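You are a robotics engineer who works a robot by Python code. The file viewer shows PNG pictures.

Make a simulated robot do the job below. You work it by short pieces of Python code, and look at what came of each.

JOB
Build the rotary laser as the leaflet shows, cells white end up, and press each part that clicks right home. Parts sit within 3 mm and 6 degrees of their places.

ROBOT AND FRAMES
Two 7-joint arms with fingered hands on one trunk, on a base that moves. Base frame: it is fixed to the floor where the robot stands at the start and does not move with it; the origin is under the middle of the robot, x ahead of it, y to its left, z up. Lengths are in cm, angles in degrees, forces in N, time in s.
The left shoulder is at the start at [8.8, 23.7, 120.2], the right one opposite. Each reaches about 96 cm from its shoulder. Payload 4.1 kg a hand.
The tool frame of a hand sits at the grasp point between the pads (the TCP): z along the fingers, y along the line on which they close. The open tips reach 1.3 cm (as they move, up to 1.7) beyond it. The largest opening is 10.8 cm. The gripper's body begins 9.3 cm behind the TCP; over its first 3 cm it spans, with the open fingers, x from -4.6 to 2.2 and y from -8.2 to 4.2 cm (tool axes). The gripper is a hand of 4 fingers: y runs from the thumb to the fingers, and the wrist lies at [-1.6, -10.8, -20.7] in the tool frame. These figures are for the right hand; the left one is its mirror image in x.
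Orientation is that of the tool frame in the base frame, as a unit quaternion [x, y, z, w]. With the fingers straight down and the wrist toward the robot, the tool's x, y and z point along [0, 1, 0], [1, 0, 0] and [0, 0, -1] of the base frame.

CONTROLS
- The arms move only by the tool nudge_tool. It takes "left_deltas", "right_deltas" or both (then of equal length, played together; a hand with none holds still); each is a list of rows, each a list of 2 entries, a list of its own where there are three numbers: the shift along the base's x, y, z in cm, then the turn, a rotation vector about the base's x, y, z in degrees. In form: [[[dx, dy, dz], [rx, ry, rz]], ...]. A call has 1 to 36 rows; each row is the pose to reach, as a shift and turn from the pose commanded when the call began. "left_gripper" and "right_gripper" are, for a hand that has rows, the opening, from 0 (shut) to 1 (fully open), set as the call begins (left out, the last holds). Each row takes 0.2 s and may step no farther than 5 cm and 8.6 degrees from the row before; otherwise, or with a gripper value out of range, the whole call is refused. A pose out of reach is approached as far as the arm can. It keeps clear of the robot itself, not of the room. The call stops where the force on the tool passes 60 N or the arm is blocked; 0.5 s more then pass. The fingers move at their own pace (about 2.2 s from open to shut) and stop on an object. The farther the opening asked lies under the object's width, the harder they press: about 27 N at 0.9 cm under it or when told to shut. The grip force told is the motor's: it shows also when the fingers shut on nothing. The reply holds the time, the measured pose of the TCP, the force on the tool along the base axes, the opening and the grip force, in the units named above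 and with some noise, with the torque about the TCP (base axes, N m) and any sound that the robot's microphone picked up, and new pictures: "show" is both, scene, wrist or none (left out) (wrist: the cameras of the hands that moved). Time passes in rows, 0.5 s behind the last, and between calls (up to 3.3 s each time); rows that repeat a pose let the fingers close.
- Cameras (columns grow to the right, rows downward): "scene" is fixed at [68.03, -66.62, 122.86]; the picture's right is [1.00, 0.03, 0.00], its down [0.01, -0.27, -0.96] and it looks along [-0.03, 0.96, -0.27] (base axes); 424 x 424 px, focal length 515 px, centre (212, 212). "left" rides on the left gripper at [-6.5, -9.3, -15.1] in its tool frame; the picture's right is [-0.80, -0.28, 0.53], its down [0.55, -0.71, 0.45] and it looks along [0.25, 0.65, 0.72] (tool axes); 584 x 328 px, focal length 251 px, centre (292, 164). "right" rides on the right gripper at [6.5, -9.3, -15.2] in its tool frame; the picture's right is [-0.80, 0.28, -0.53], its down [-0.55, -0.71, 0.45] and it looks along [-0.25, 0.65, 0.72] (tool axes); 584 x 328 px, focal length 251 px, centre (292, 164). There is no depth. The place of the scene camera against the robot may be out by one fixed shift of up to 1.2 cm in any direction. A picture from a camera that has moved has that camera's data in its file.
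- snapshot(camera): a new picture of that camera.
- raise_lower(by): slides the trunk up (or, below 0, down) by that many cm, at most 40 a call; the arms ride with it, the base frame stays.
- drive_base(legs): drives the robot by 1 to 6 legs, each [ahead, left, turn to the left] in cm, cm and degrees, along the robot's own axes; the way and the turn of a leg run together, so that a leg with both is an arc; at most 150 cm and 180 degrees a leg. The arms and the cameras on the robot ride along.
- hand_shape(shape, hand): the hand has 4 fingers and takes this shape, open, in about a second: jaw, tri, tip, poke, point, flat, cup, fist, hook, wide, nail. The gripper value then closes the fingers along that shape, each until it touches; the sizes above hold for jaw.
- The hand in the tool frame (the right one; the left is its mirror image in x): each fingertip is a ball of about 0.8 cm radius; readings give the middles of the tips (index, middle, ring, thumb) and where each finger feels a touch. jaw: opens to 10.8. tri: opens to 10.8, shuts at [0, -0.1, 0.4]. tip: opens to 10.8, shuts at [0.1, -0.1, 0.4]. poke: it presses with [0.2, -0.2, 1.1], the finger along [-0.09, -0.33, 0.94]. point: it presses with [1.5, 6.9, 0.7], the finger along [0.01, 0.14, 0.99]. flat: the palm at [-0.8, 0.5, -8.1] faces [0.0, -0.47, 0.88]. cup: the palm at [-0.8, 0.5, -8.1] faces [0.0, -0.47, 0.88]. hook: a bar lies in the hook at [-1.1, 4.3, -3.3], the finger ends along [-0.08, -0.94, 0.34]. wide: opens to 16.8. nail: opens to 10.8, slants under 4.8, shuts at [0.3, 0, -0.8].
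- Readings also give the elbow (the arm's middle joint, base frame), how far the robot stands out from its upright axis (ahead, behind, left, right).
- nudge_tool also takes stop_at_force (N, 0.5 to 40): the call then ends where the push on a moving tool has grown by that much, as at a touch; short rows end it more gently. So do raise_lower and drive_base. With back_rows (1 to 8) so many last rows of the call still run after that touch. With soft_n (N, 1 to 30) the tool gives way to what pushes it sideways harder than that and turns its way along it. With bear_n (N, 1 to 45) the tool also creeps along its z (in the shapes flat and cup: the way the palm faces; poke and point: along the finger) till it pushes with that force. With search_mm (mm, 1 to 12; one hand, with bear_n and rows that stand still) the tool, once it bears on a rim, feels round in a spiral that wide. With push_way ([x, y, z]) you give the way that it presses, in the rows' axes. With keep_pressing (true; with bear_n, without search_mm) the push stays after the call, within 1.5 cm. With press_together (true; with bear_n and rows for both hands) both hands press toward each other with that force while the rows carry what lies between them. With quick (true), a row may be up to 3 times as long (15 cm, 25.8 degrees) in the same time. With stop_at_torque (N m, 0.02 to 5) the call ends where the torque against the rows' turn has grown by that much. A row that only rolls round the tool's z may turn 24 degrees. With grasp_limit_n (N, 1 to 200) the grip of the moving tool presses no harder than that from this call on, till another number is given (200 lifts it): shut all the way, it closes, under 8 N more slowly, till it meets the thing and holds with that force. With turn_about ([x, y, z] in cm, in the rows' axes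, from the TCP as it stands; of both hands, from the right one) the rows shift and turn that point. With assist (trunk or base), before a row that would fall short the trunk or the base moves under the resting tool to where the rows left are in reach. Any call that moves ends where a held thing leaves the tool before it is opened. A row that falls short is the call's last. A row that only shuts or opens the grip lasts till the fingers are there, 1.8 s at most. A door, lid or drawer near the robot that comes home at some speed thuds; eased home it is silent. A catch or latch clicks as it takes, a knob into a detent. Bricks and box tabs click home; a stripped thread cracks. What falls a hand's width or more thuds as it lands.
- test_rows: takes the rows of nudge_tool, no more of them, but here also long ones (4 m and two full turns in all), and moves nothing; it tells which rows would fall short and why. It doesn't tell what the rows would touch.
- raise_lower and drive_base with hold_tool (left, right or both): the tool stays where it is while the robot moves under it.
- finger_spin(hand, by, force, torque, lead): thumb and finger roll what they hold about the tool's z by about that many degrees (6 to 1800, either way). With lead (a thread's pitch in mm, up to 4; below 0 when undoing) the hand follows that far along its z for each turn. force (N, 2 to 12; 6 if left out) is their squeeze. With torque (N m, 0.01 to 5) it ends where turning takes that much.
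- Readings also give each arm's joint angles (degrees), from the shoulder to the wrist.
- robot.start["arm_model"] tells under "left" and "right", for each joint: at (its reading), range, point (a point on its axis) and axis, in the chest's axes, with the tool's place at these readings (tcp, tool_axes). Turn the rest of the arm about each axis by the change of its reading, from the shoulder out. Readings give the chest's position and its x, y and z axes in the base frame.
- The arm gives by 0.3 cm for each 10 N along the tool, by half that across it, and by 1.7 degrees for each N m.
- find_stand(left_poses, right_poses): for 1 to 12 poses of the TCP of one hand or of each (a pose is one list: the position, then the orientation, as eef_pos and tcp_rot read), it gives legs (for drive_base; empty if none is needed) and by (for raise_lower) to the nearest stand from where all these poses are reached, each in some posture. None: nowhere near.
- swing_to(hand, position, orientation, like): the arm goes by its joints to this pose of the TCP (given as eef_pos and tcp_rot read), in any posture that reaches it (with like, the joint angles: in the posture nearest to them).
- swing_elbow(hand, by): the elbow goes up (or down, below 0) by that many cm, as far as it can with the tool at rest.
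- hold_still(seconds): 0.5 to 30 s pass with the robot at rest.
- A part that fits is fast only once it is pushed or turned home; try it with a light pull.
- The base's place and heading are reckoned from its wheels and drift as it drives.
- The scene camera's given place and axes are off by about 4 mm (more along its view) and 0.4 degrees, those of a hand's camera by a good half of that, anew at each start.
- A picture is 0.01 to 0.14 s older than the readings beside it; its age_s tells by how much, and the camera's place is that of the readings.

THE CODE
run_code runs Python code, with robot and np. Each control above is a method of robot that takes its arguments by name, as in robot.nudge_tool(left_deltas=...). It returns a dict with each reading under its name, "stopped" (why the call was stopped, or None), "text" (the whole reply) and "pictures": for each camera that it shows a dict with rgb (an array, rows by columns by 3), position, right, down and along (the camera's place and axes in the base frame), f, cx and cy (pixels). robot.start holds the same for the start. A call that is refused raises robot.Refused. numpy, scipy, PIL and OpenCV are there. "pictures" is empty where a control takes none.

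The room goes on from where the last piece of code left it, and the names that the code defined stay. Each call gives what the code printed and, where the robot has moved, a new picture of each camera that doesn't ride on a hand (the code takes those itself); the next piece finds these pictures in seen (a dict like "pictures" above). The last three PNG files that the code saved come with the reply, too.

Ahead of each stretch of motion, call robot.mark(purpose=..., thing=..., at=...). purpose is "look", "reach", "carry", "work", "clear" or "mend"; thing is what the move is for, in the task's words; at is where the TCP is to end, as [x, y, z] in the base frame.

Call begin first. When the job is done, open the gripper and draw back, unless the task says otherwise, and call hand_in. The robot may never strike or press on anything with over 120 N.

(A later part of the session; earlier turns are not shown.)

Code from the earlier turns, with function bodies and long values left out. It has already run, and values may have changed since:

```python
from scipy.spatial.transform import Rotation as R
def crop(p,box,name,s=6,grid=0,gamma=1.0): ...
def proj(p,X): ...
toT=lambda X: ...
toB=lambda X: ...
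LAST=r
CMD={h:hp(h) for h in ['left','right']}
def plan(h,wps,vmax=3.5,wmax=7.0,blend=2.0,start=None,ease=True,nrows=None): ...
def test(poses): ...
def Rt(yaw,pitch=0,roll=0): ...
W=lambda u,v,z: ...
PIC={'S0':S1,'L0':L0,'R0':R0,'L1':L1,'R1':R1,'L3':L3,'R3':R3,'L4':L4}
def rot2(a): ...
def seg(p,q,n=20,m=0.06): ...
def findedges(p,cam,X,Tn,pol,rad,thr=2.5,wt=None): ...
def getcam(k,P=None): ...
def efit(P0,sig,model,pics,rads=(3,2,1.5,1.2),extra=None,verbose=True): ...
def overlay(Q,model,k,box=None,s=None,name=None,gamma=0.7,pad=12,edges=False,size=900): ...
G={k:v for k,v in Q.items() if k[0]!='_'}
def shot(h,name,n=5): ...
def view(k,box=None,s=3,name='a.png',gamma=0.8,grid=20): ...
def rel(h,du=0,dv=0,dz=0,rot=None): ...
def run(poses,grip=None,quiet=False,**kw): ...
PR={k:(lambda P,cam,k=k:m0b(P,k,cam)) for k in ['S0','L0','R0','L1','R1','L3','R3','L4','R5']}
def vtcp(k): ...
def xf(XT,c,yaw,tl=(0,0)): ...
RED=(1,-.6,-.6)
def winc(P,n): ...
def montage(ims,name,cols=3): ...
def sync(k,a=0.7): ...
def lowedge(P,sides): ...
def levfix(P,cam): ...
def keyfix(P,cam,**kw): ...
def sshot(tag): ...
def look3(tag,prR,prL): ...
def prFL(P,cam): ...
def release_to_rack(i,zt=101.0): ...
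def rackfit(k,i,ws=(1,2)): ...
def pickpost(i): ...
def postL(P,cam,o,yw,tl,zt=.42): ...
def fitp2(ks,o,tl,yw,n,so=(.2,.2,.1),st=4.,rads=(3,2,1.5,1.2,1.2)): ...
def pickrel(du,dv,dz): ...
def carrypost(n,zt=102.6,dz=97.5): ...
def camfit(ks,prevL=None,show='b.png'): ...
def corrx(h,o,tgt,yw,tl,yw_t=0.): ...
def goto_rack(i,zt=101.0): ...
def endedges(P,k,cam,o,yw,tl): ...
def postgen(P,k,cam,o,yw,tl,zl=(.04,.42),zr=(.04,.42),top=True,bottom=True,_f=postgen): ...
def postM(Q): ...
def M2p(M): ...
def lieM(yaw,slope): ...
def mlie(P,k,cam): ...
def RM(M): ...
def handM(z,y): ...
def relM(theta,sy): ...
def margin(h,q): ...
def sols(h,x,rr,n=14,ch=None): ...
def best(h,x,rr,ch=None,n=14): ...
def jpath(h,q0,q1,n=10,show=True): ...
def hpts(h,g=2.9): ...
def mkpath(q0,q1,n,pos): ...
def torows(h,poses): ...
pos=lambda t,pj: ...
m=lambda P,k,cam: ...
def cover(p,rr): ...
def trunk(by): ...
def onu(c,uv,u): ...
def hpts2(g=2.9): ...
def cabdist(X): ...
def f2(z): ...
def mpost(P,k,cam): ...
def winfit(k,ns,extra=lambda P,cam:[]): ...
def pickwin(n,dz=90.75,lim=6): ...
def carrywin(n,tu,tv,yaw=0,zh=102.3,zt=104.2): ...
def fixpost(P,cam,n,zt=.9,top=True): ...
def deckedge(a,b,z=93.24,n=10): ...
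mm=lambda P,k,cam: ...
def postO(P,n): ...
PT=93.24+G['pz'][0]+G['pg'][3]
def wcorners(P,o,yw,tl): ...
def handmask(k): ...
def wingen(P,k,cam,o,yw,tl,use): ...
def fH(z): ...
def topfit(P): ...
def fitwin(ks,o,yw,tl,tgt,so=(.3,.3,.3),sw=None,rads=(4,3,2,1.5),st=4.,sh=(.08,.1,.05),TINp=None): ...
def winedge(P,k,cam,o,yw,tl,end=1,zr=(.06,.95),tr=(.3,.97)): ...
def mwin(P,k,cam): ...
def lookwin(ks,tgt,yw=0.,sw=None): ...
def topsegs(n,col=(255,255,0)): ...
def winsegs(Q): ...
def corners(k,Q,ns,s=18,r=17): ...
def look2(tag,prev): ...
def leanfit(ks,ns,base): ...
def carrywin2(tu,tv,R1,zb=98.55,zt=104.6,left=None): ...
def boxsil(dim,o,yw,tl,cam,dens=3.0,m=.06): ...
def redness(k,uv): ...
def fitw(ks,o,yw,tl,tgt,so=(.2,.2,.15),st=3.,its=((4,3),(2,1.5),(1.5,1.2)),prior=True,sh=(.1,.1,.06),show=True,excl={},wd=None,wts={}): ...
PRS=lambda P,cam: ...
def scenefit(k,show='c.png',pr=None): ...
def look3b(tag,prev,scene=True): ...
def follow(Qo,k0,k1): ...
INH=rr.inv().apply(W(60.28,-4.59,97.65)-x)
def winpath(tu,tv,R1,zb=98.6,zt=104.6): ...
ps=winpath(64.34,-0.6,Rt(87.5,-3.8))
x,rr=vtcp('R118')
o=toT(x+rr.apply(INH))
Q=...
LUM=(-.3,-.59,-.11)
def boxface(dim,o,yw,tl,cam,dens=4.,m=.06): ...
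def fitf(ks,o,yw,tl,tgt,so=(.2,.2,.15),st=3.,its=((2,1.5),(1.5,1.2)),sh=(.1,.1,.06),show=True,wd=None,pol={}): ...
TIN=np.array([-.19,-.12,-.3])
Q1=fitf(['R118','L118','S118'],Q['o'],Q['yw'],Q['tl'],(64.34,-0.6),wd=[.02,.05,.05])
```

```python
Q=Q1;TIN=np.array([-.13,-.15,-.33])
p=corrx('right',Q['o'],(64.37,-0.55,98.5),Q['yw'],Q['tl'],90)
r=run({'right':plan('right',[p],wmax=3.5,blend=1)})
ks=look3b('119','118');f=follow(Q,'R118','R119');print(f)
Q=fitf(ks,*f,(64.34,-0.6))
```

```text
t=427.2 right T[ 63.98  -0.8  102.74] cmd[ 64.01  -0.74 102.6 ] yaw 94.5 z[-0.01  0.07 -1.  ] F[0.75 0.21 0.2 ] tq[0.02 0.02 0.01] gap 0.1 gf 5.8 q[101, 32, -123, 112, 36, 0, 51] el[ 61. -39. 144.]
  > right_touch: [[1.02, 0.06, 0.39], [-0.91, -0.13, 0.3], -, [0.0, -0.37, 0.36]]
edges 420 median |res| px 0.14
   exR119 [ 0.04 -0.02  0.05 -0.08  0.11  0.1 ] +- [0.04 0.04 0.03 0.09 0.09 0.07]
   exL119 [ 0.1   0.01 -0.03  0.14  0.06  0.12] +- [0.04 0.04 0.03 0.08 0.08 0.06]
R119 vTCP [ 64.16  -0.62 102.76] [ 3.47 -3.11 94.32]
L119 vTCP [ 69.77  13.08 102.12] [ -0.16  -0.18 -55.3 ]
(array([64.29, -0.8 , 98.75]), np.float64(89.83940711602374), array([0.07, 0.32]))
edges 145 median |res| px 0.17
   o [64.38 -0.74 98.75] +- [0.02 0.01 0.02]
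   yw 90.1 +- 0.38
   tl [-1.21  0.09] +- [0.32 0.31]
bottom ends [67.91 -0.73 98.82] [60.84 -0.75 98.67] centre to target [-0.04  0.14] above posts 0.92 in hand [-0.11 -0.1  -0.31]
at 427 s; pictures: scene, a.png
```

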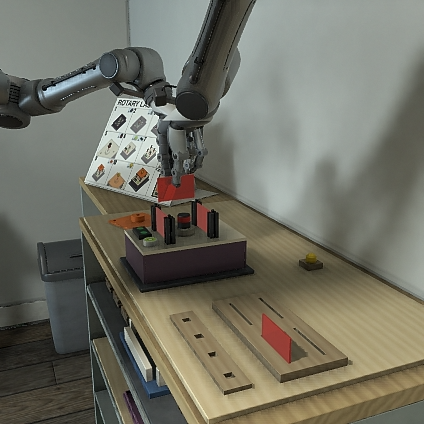

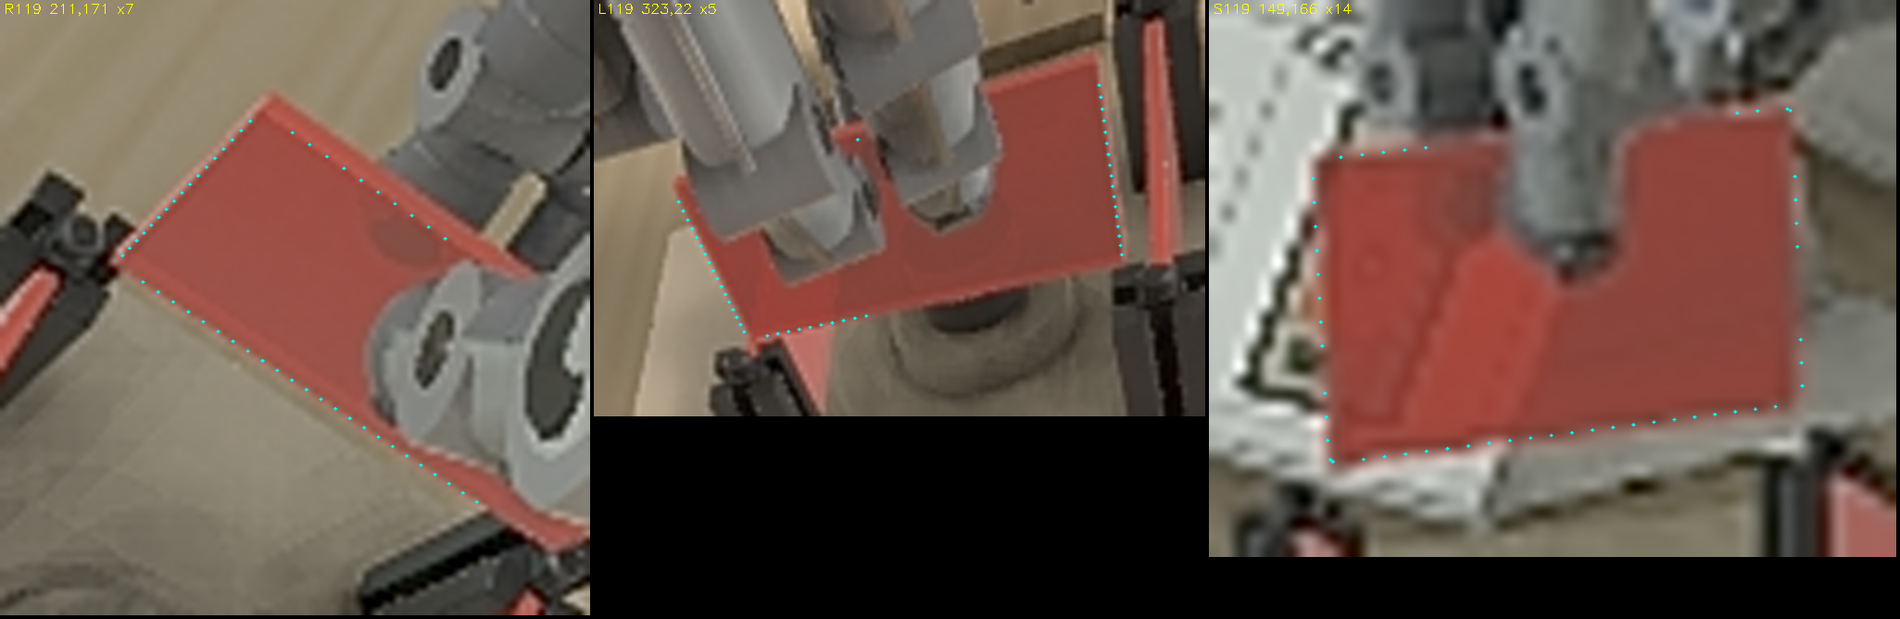

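```python
p=corrx('right',Q['o'],(64.35,-0.64,98.15),90,Q['tl']*.5,90)
r=run({'right':plan('right',[(p[0]+[0,0,.35],p[1],.3),(*p,.22)],blend=1)},stop_at_force=2.5)
ks=look3b('120','119');f=follow(Q,'R119','R120');print(f)
Q=fitf(ks,*f,(64.34,-0.6))
```

```text
t=428.5 right T[ 63.96  -0.59 102.01] cmd[ 64.03  -0.64 102.  ] yaw 94.4 z[-0.02  0.07 -1.  ] F[-0.23  0.21 -0.8 ] tq[-0.01 -0.02  0.  ] gap 0.12 gf 5.9 q[100, 32, -123, 111, 36, 0, 51] el[ 61. -39. 144.]
  > right_touch: [[1.09, 0.05, 0.45], [-0.9, -0.05, 0.34], -, [0.06, -0.25, 0.24]]
edges 417 median |res| px 0.13
   exR120 [-0.01 -0.03  0.02 -0.05  0.04  0.12] +- [0.04 0.04 0.03 0.09 0.09 0.07]
   exL120 [ 0.09  0.02 -0.03  0.14  0.07  0.11] +- [0.04 0.04 0.03 0.08 0.08 0.06]
R120 vTCP [ 64.12  -0.53 102.02] [ 4.06 -2.85 94.28]
L120 vTCP [ 69.77  13.07 102.12] [ -0.17  -0.17 -55.3 ]
(array([64.3 , -0.64, 98.  ]), np.float64(90.0847730619891), array([-0.66, -0.1 ]))
edges 132 median |res| px 0.18
   o [64.31 -0.65 98.01] +- [0.02 0.02 0.02]
   yw 90.15 +- 0.38
   tl [-0.79  0.22] +- [0.34 0.3 ]
bottom ends [67.84 -0.64 98.05] [60.77 -0.66 97.96] centre to target [0.03 0.05] above posts 0.17 in hand [-0.11 -0.08 -0.31]
at 428 s; pictures: scene, a.png
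```

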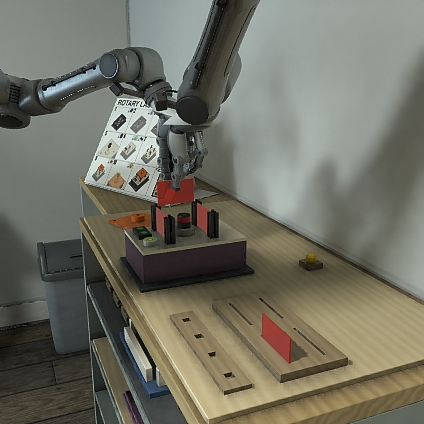

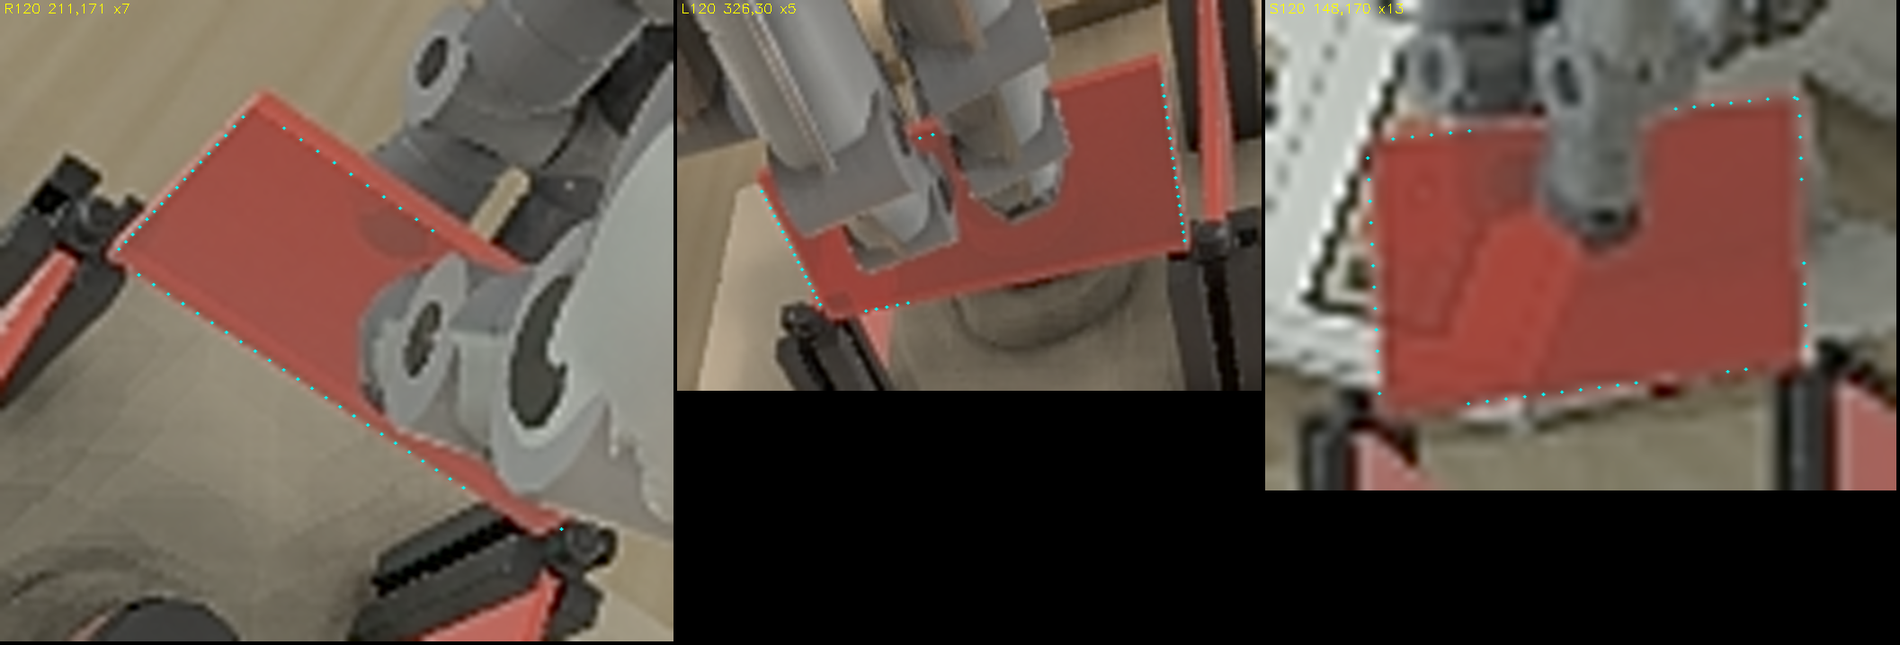

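```python
ps=[rel('right',.025,.045,-z) for z in [.06,.16,.26,.36,.48,.6]]
r=run({'right':ps},stop_at_force=2.5)
ks=look3b('121','120');f=follow(Q,'R120','R121');print(f)
Q=fitf(ks,*f,(64.34,-0.6))
```

```text
t=430.2 right T[ 64.15  -0.45 101.45] cmd[ 64.05  -0.59 101.4 ] yaw 94.4 z[-0.02  0.07 -1.  ] F[0.49 0.11 0.1 ] tq[ 0.04  0.01 -0.01] gap 0.04 gf 5.9 q[100, 31, -123, 110, 36, 0, 51] el[ 61. -39. 143.]
  > right_touch: [[0.95, 0.1, 0.43], [-0.84, -0.16, 0.38], -, [-0.01, -0.27, 0.27]]
edges 415 median |res| px 0.13
   exR121 [ 0.04 -0.07 -0.   -0.04  0.09  0.08] +- [0.04 0.04 0.03 0.09 0.09 0.07]
   exL121 [ 0.09  0.02 -0.02  0.14  0.08  0.09] +- [0.04 0.04 0.03 0.08 0.08 0.06]
R121 vTCP [ 64.31  -0.54 101.4 ] [ 4.08 -2.78 94.29]
L121 vTCP [ 69.78  13.08 102.11] [ -0.18  -0.15 -55.29]
(array([64.49, -0.65, 97.39]), np.float64(90.16300860032045), array([-0.73,  0.26]))
edges 115 median |res| px 0.08
   o [64.44 -0.61 97.36] +- [0.02 0.02 0.02]
   yw 89.99 +- 0.39
   tl [ 0.29 -0.29] +- [0.34 0.34]
bottom ends [67.97 -0.61 97.34] [60.9  -0.61 97.37] centre to target [-0.1   0.01] above posts -0.48 in hand [-0.14 -0.08 -0.28]
at 430 s; pictures: scene, a.png
```

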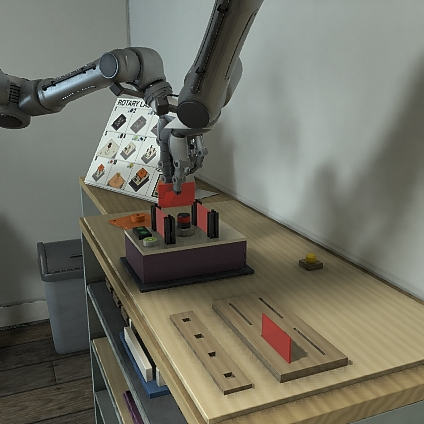

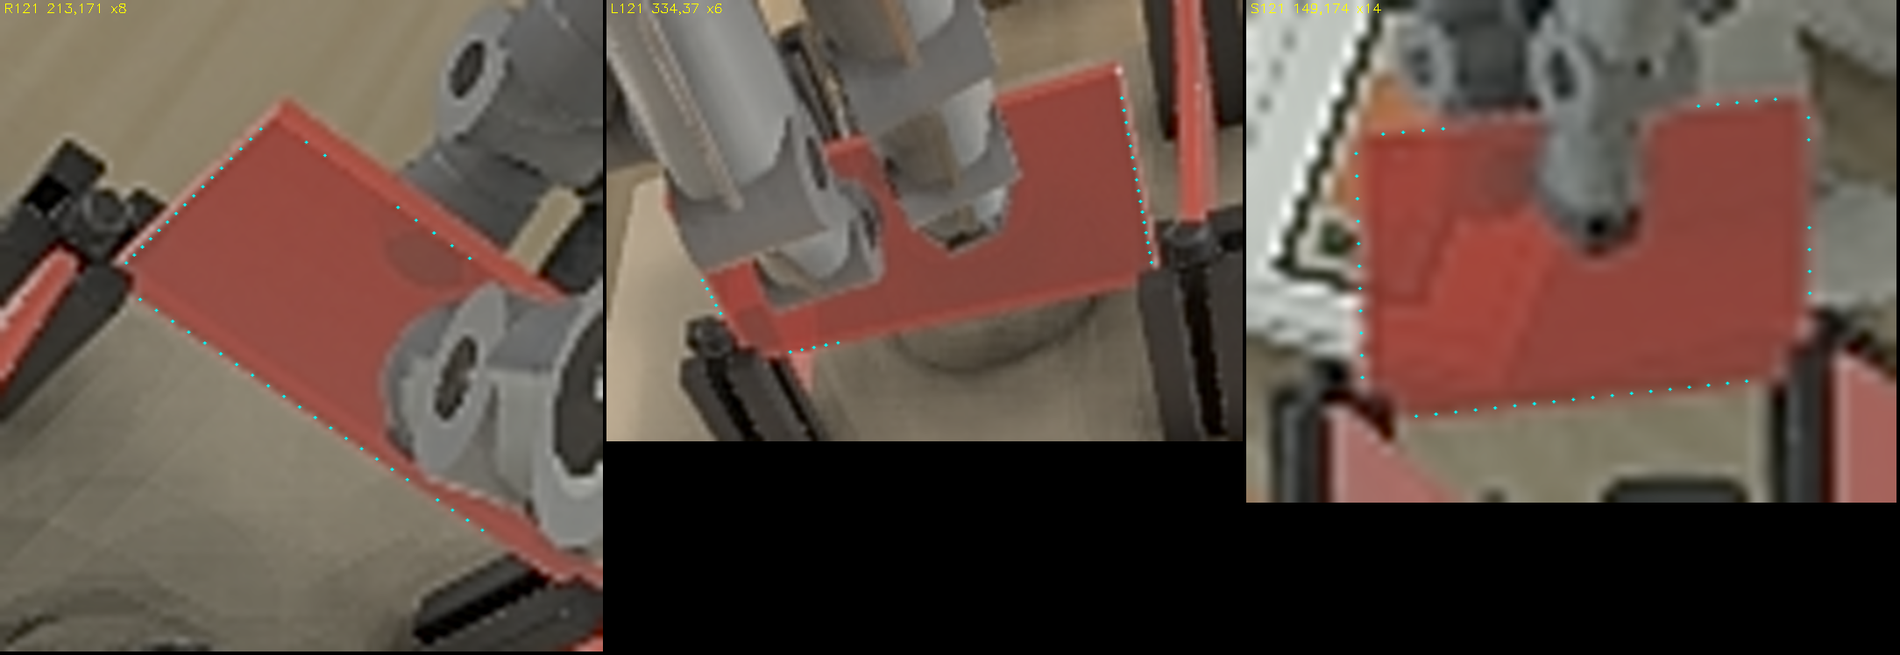

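```python
robot.mark(purpose="carry",thing="a red window, down the grooves",at=W(64.2,-0.55,97.3).tolist())
zs=list(np.arange(.25,3.65,.36))+[3.72,3.86,3.96,4.04,4.11,4.18,4.25,4.32]
ps=[rel('right',-.06,0,-z) for z in zs]
r=run({'right':ps},stop_at_force=3.0,soft_n=1.0)
ks=look3b('122','121');f=follow(Q,'R121','R122');print(f)
view('R122',(170,130,350,310),s=5,name='b.png',gamma=.7);view('L122',(320,0,520,160),s=5,name='c.png',gamma=.7)
```

```text
t=434.3 right T[64.04 -0.6  97.28] cmd[64.04 -0.6  97.28] yaw 94.4 z[-0.02  0.07 -1.  ] F[0.01 1.75 1.  ] tq[-0.01 -0.04 -0.01] gap 0.14 gf 5.8 q[94, 30, -122, 107, 34, -1, 49] el[ 61. -39. 139.]
  > right_touch: [[1.01, 0.09, 0.38], [-0.88, -0.02, 0.42], -, [0.13, -0.32, 0.32]]
  > heard: pop
  > stopped in row 18 (right hand): the force on the tool changed by as much as was asked; the commanded pose now lies on the row's line, as far along as the tool got
edges 405 median |res| px 0.23
   exR122 [ 0.08 -0.08 -0.03 -0.03  0.04  0.08] +- [0.04 0.03 0.02 0.09 0.1  0.07]
   exL122 [ 0.08  0.05 -0.01  0.15  0.1   0.06] +- [0.04 0.05 0.04 0.08 0.08 0.07]
R122 vTCP [64.16 -0.54 97.3 ] [ 4.08 -2.81 94.29]
L122 vTCP [ 69.8   13.11 102.08] [ -0.24  -0.13 -55.27]
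(array([64.29, -0.61, 93.25]), np.float64(89.98768859864963), array([ 0.28, -0.31]))
at 434 s; pictures: scene, b.png, c.png
```

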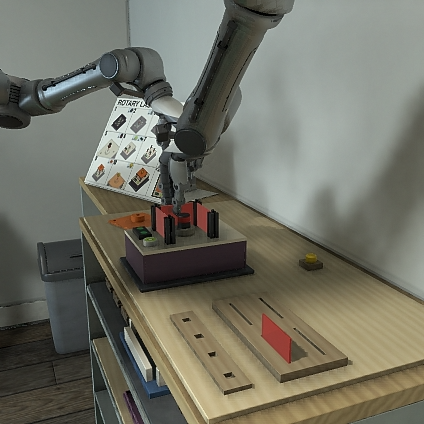

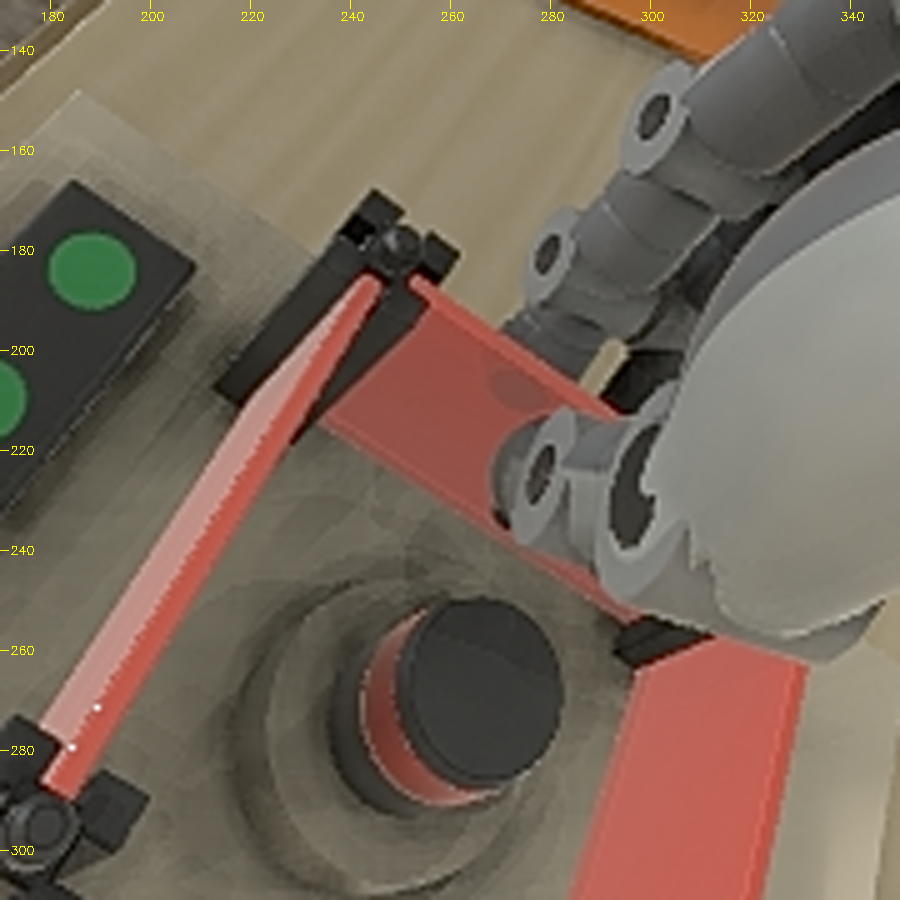

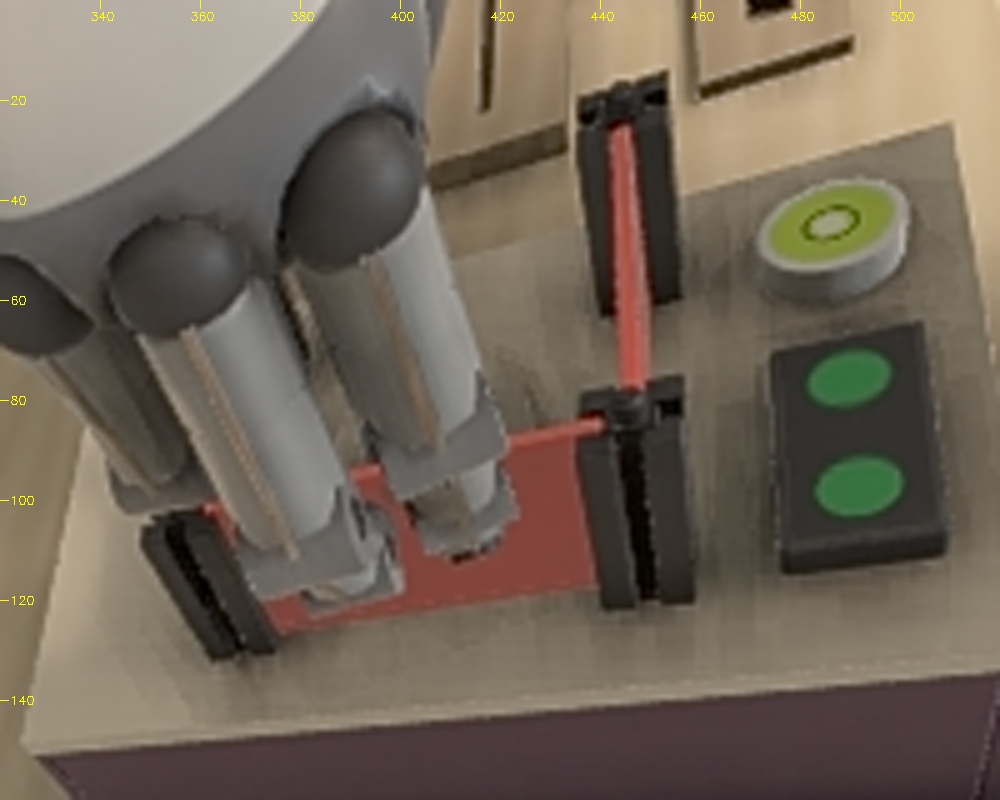

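```python
base={'R':lambda P,cam:keyfix(P,cam)+[deckedge((59.5,1.9),(55,1.9),n=7),deckedge((73.84,-3),(73.84,1.7),n=8)],'L':lambda P,cam:[deckedge((73.84,-1),(73.84,1.7),n=8),deckedge((54.84,1.7),(54.84,-10.8),n=16)]+lowedge(P,(1,))+keyfix(P,cam)+levfix(P,cam)}
Ql=leanfit(['L122'],['FL','NL','NR'],base)
Ql=leanfit(['L121'],['FL','NL','NR'],base)
def blink(k0,k1,box,s=6,name='b.png'):
    a=np.asarray(PIC[k0]['rgb'],float).mean(-1);b=np.asarray(PIC[k1]['rgb'],float).mean(-1);b*=np.median(a)/np.median(b)
    return crop({'rgb':np.stack([a,b,b],-1)},box,name,s,grid=20,gamma=.7)
montage([blink('L116','L122',(330,0,540,160),5),blink('S116','S122',(115,185,255,265),6)],'b.png')
```

```text
edges 243 median |res| px 0.17
   dFL [0.   0.   0.01] +- [0.03 0.03 0.06]
   dNL [ 0.01 -0.    0.02] +- [0.02 0.03 0.06]
   dNR [-0.    0.   -0.01] +- [0.02 0.03 0.05]
   tFL [-0.09 -0.2 ] +- [0.72 1.1 ]
   tNL [-0.18 -0.52] +- [0.37 0.9 ]
   tNR [-0.27  0.15] +- [0.35 1.16]
   exL122 [0.09 0.05 0.   0.16 0.1  0.08] +- [0.05 0.04 0.04 0.08 0.08 0.07]
edges 252 median |res| px 0.09
   dFL [ 0. -0. -0.] +- [0.02 0.03 0.06]
   dNL [ 0.01  0.   -0.02] +- [0.02 0.03 0.06]
   dNR [ 0.    0.   -0.01] +- [0.02 0.03 0.05]
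   tFL [-0.02  0.18] +- [0.61 0.84]
   tNL [-0.05 -0.01] +- [0.36 0.82]
   tNR [-0.41  0.28] +- [0.34 1.19]
   exL121 [ 0.08  0.03 -0.02  0.16  0.08  0.11] +- [0.05 0.04 0.04 0.08 0.08 0.07]
at 434 s; pictures: a.png, b.png
```

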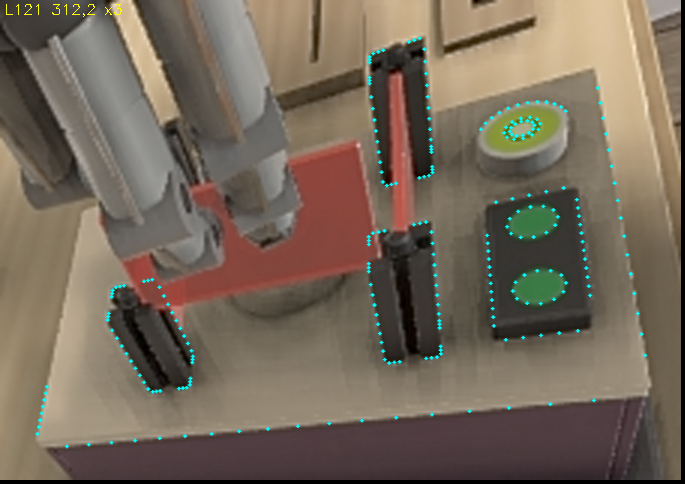

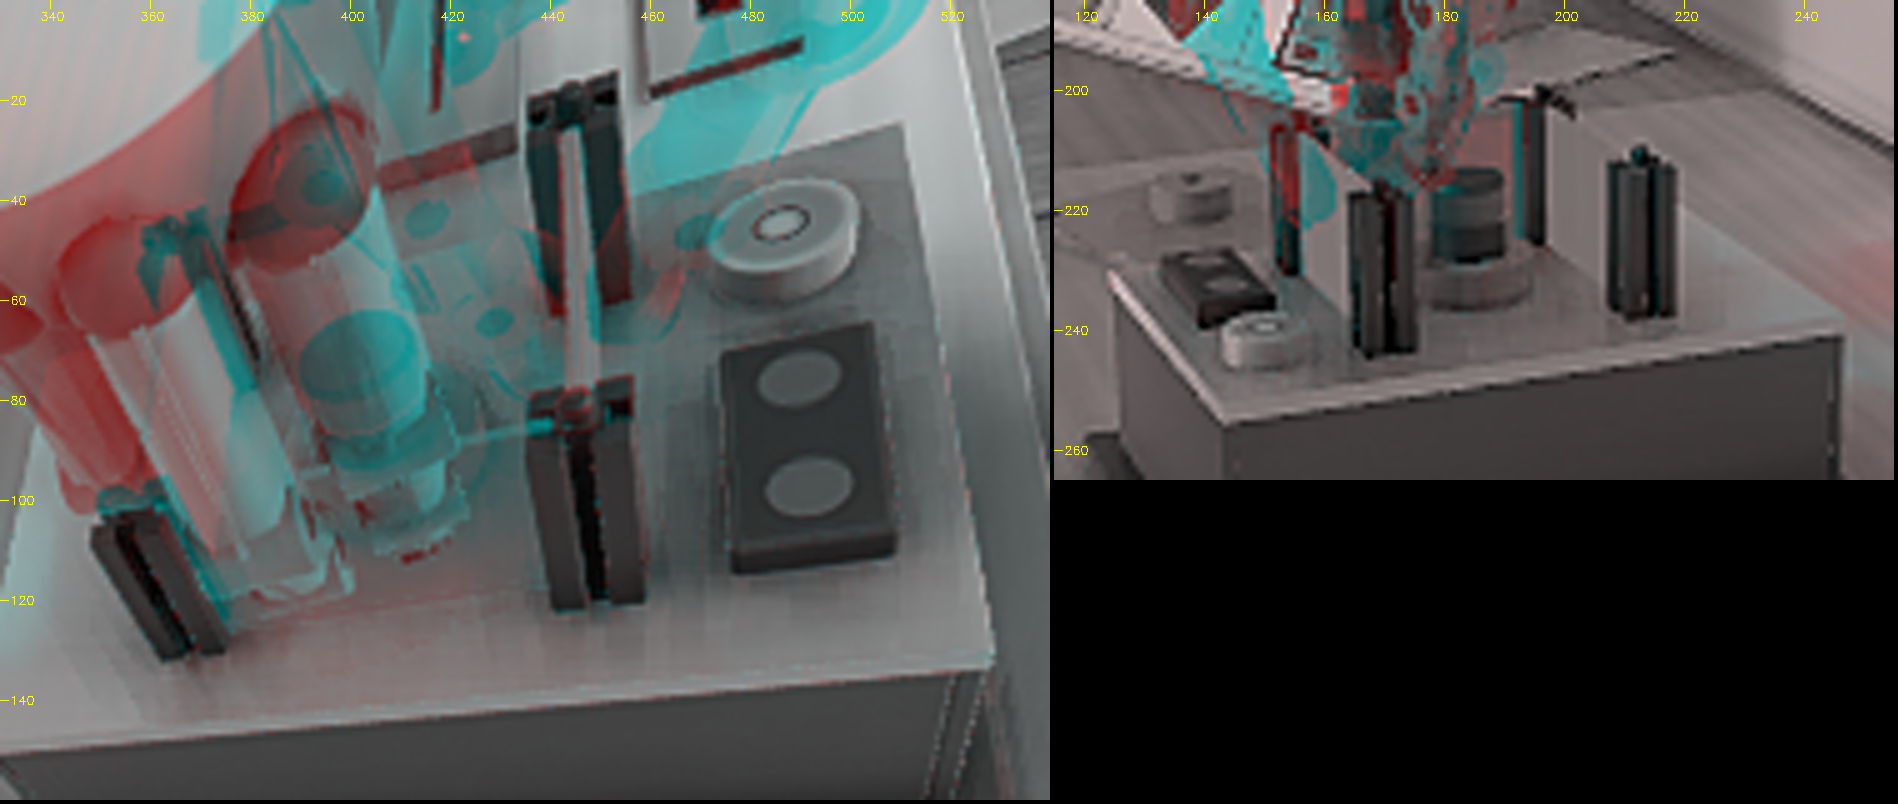

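```python
robot.mark(purpose="clear",thing="a red window",at=W(64.2,-0.55,100.6).tolist())
sync('R122')
p=rel('right',0,0,.06)
r=run({'right':[p,p,p]},grip={'right':0.12})
print(r.get('right_touch'),r['right_fingertips'])
```

```text
sync right [0.12 0.06 0.02] [ 0.03  0.22 -0.28]
t=435.9 right T[64.02 -0.63 97.26] cmd[64.13 -0.56 97.35] yaw 94.4 z[-0.02  0.07 -1.  ] F[-0.24  0.44  0.6 ] tq[ 0.01 -0.02  0.  ] gap 1.46 gf 0.2 q[94, 30, -122, 107, 34, -1, 49] el[ 61. -39. 139.]
  > right_mean force: [-0.07, -0.23, -0.23]
None [[0.94, 1.44, 0.33], [-0.85, 1.4, 0.45], [-2.71, -0.82, -6.01], [-0.07, -1.41, 0.24]]
at 436 s; pictures: scene
```

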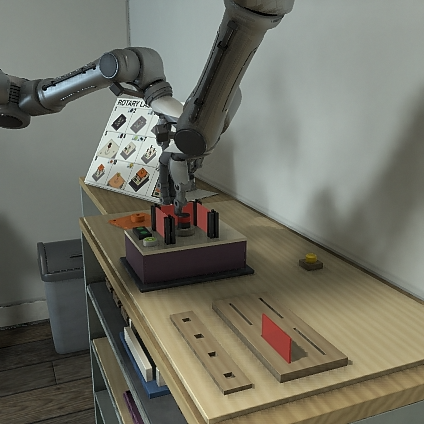

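```python
r=run({'right':plan('right',[(*rel('right',0,0,2.9),1.3)],blend=1)},quiet=True)
if 'heard' in r['text']: print(r['text'])
robot.mark(purpose="mend",thing="near-left post, pressed home again",at=W(61.29,-1.2,99.8).tolist())
r=run({'right':plan('right',[(W(63.3,-0.8,100.9),Rt(93,-2.5),1.2),(W(61.3,-1.17,100.55),Rt(90),1.2)],wmax=3,blend=1.2)},grip={'right':0.0},grasp_limit_n=10)
ks=look3b('123','122');print(LAST['right_fingertips'])
montage([view('R123',(220,170,340,290),s=6,gamma=.6),view('L123',(390,20,510,140),s=6,gamma=.6),view('S123',(125,175,185,235),s=10,gamma=.6)],'a.png')
```

```text
t=438.5 right T[ 61.07  -1.27 100.75] cmd[ 61.3   -1.17 100.55] yaw 89.7 z[-0. -0. -1.] F[-0.47 -0.56  0.3 ] tq[-0.03 -0.04 -0.01] gap 0.0 gf 9.9 q[97, 32, -120, 117, 35, -13, 54] el[ 61. -39. 142.]
edges 359 median |res| px 0.22
   exR123 [-0.02 -0.04  0.01 -0.03  0.02  0.1 ] +- [0.04 0.04 0.03 0.1  0.09 0.08]
   exL123 [ 0.08  0.02 -0.01  0.16  0.09  0.11] +- [0.04 0.04 0.04 0.08 0.08 0.07]
R123 vTCP [ 61.27  -1.17 100.65] [ 0.15  0.21 89.72]
L123 vTCP [ 69.8   13.06 102.11] [ -0.19  -0.16 -55.32]
[[1.01, 0.48, 0.45], [-0.95, 0.25, 0.27], [-2.66, -0.78, -6.31], [0.21, -0.46, 0.34]]
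at 438 s; pictures: scene, a.png
```

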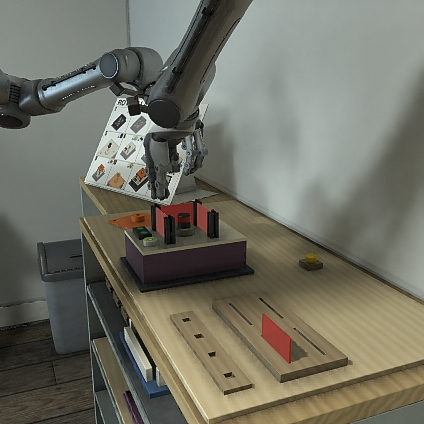

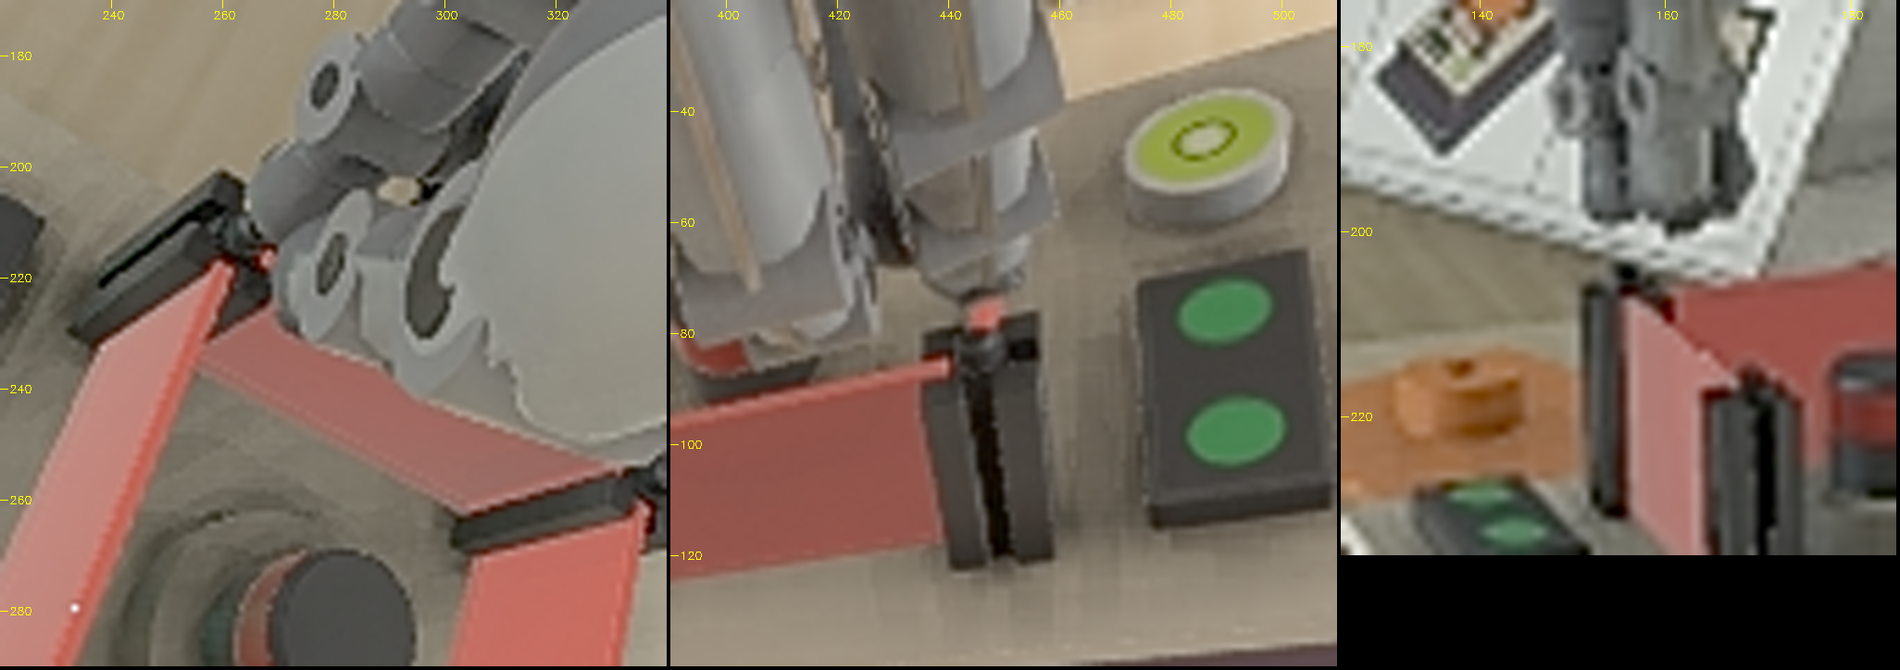

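```python
ps=[rel('right',0,0,-z) for z in [.25,.5,.66,.77,.85,.92,.98,1.04,1.1,1.16,1.22]]
r=run({'right':ps},stop_at_force=3.0)
print(r['right_fingertips'])
```

```text
t=440.2 right T[61.19 -1.17 99.88] cmd[61.19 -1.17 99.88] yaw 89.9 z[-0. -0. -1.] F[ 0.35  0.28 -0.3 ] tq[0.04 0.01 0.01] gap 0.0 gf 10.1 q[96, 32, -120, 116, 35, -13, 54] el[ 61. -39. 141.]
  > heard: snap
  > stopped in row 6 (right hand): the force on the tool changed by as much as was asked; the commanded pose now lies on the row's line, as far along as the tool got
[[0.89, 0.33, 0.44], [-0.97, 0.09, 0.35], [-2.69, -0.37, -7.14], [0.19, -0.38, 0.29]]
at 440 s; pictures: scene
```

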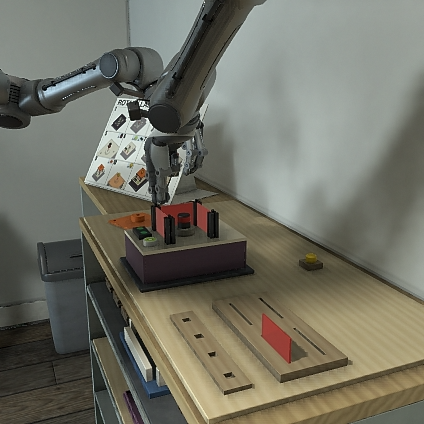

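```python
wc=winc(G,3)
robot.mark(purpose="reach",thing="the last red window",at=W(wc[0],wc[1],90.75).tolist())
c,cr=CMD['right']
r=run({'right':[rel('right',0,0,.6)]},quiet=True) if False else None
wp=[(*rel('right',0,0,1.5),1.5),(W(62.5,-15,101.8),Rt(55)),(W(wc[0]+.03,wc[1],97.3),Rt(0)),(W(wc[0]+.03,wc[1],93.4),Rt(0),2)]
ps=plan('right',wp,vmax=4.2,wmax=7.8,blend=1.6);t=test({'right':ps});assert 'every row' in t['text']
print([toT(p[0]).round(2) for p in ps[:4]])
```

```text
17 rows: every row is in reach
right fingertips at the last pose, as now bent (base frame): [[74.7, -7.2, 93.0], [75.2, -9.0, 93.2], [75.4, -10.8, 100.6], [74.2, -8.1, 93.2]]
[array([ 61.19,  -1.17, 100.32]), array([ 61.26,  -1.98, 101.15]), array([ 61.49,  -4.37, 101.48]), array([ 61.77,  -7.29, 101.57])]
at 440 s; pictures: scene
```

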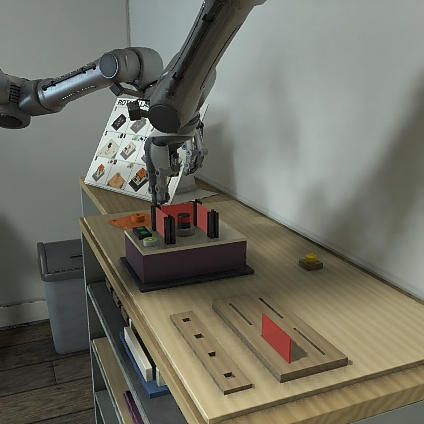

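```python
r=run({'right':[rel('right',0,0,.5),rel('right',0,0,1.2)]},quiet=True)
if 'heard' in r['text']: print(r['text'])
wp=[(W(62.5,-15,101.8),Rt(55)),(W(wc[0]+.03,wc[1],97.3),Rt(0)),(W(wc[0]+.03,wc[1],93.4),Rt(0),2)]
ps=plan('right',wp,vmax=4.2,wmax=7.8,blend=1.6)
r=run({'right':ps},grip={'right':0.16})
shot('right','R124');Q=winfit('R124',[3])
sshot('124');view('S124',(100,130,400,400),s=4,name='b.png')
```

```text
t=445.5 right T[ 64.92 -37.78  93.44] cmd[ 64.89 -37.83  93.4 ] yaw 0.2 z[-0.  0. -1.] F[-0.14  0.17  0.  ] tq[-0.   -0.01 -0.01] gap 1.58 gf 0.1 q[57, 73, -105, 130, 4, -58, 108] el[ 43. -67. 131.]
edges 13 median |res| px 0.09
   exR124 [ 0.1  -0.03  0.03  0.01  0.04 -0.  ] +- [0.05 0.05 0.12 0.11 0.11 0.12]
vTCP [ 65.03 -37.79  93.32] [ 0.1  -0.22  0.19]
at 446 s; pictures: scene, a.png, b.png
```

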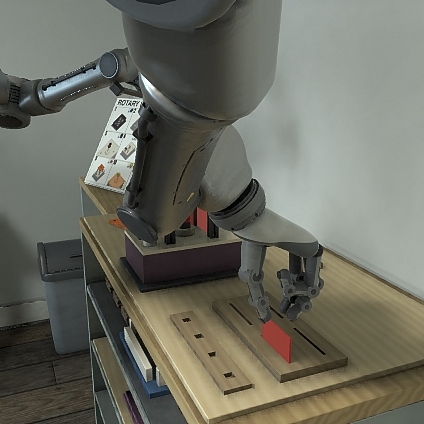

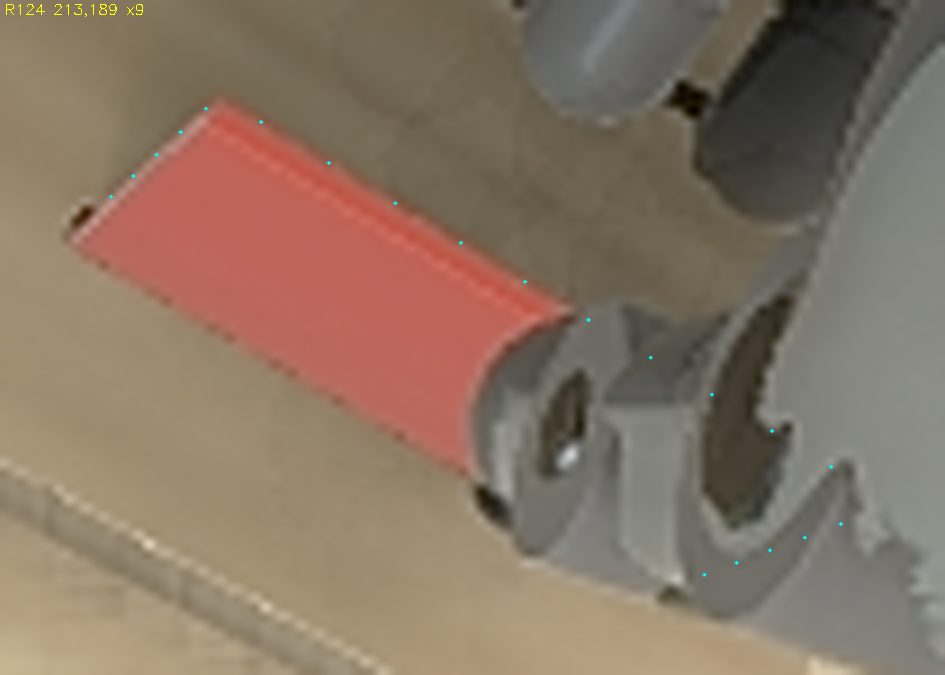

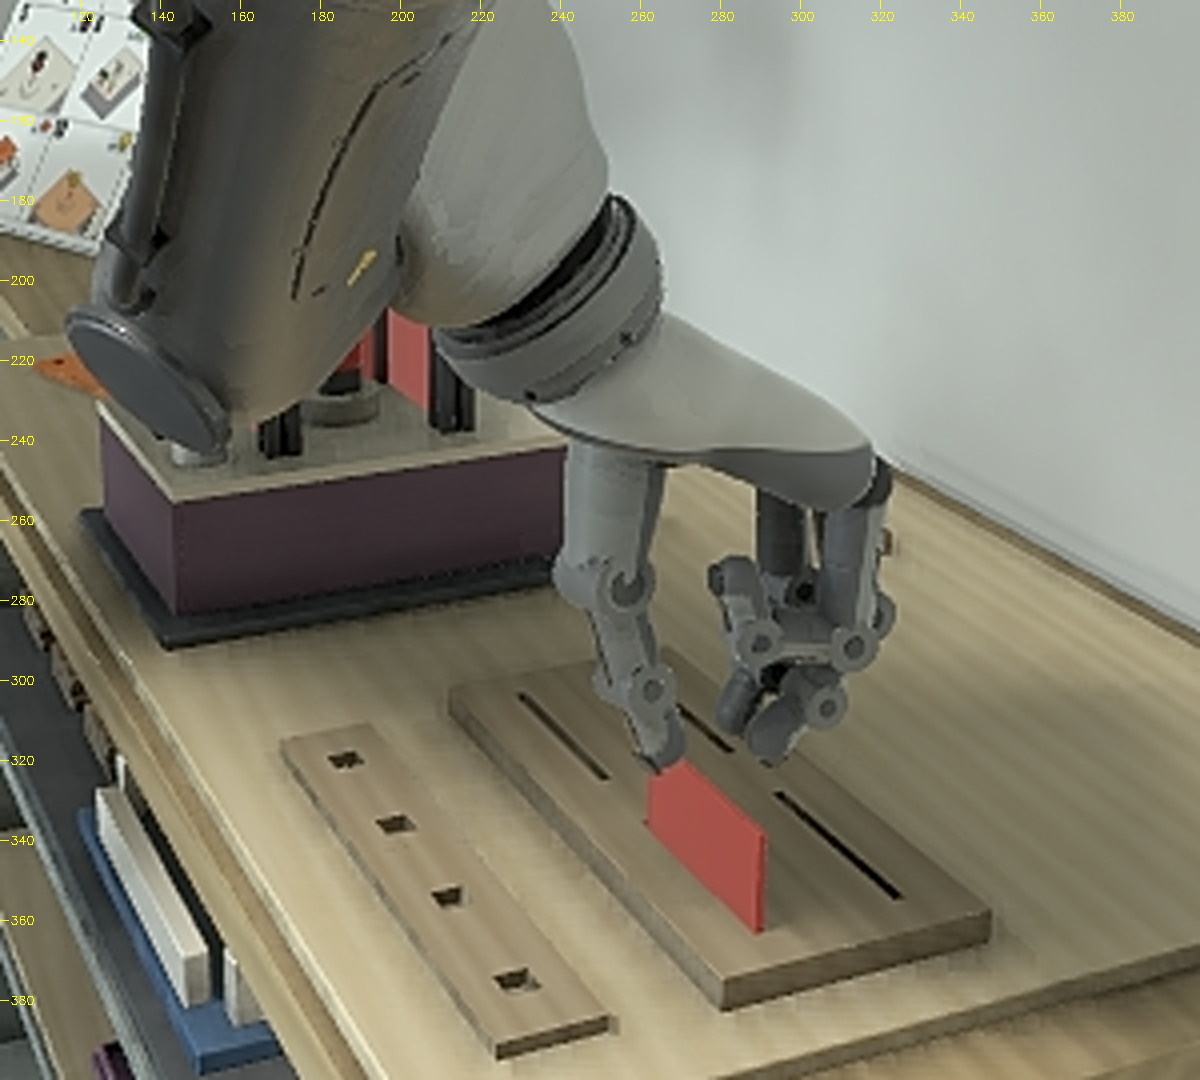

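```python
sync('R124')
pickwin(3,lim=5)
robot.mark(purpose="carry",thing="the last red window",at=W(64.34,-8.6,97.4).tolist())
ps=winpath(64.25,-8.7,Rt(90.5,-3.8));t=test({'right':ps});assert 'every row' in t['text'] and LAST.get('right_touch')
r=run({'right':ps})
shot('right','R125');shot('left','L125');sshot('125')
view('R125',(0,0,584,328),s=3,name='a.png');view('L125',(254,0,584,230),s=4,name='b.png');print(LAST['right_fingertips'])
```

```text
sync right [ 0.14  0.04 -0.08] [ 0.1  -0.22  0.19]
t=447.1 right T[ 64.73 -37.7   90.95] cmd[ 64.89 -37.83  90.75] yaw -0.2 z[-0.  0. -1.] F[-0.57 -0.29 -0.5 ] tq[-0.   -0.03  0.01] gap 1.58 gf 0.1 q[54, 71, -105, 126, 2, -57, 109] el[ 43. -66. 129.]
t=448.8 right T[ 64.72 -37.71  90.95] cmd[ 64.89 -37.83  90.75] yaw -0.3 z[-0.  0. -1.] F[0.58 0.07 0.9 ] tq[-0.02 -0.02 -0.04] gap 0.0 gf 5.1 q[54, 71, -105, 126, 2, -57, 109] el[ 43. -66. 129.]
  > right_mean force: [0.04, -0.13, 0.03]
  > right_touch: [[1.06, 0.18, 0.51], [-1.02, 0.16, 0.45], -, [0.11, -0.15, 0.27]]
[[1.05, 0.7, 0.5], [-0.83, 0.81, 0.44], [-2.64, -0.7, -6.66], [0.1, -0.83, 0.28]]
19 rows: every row is in reach
right fingertips at the last pose, as now bent (base frame): [[60.9, 18.5, 102.3], [62.6, 19.4, 102.4], [65.0, 18.4, 109.3], [62.3, 17.5, 102.4]]
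t=453.8 right T[ 64.25  -8.53 102.76] cmd[ 64.24  -8.56 102.64] yaw 90.5 z[-0.    0.07 -1.  ] F[ 0.21 -0.75  0.6 ] tq[-0.01  0.01 -0.02] gap 0.0 gf 5.0 q[98, 43, -124, 118, 36, -2, 46] el[ 59. -46. 145.]
  > right_touch: [[0.94, 0.11, 0.47], [-0.96, 0.2, 0.46], -, [0.04, -0.25, 0.42]]
[[1.01, 0.61, 0.48], [-0.83, 0.81, 0.44], [-2.65, -0.61, -6.89], [0.14, -0.89, 0.45]]
at 454 s; pictures: scene, a.png, b.png
```

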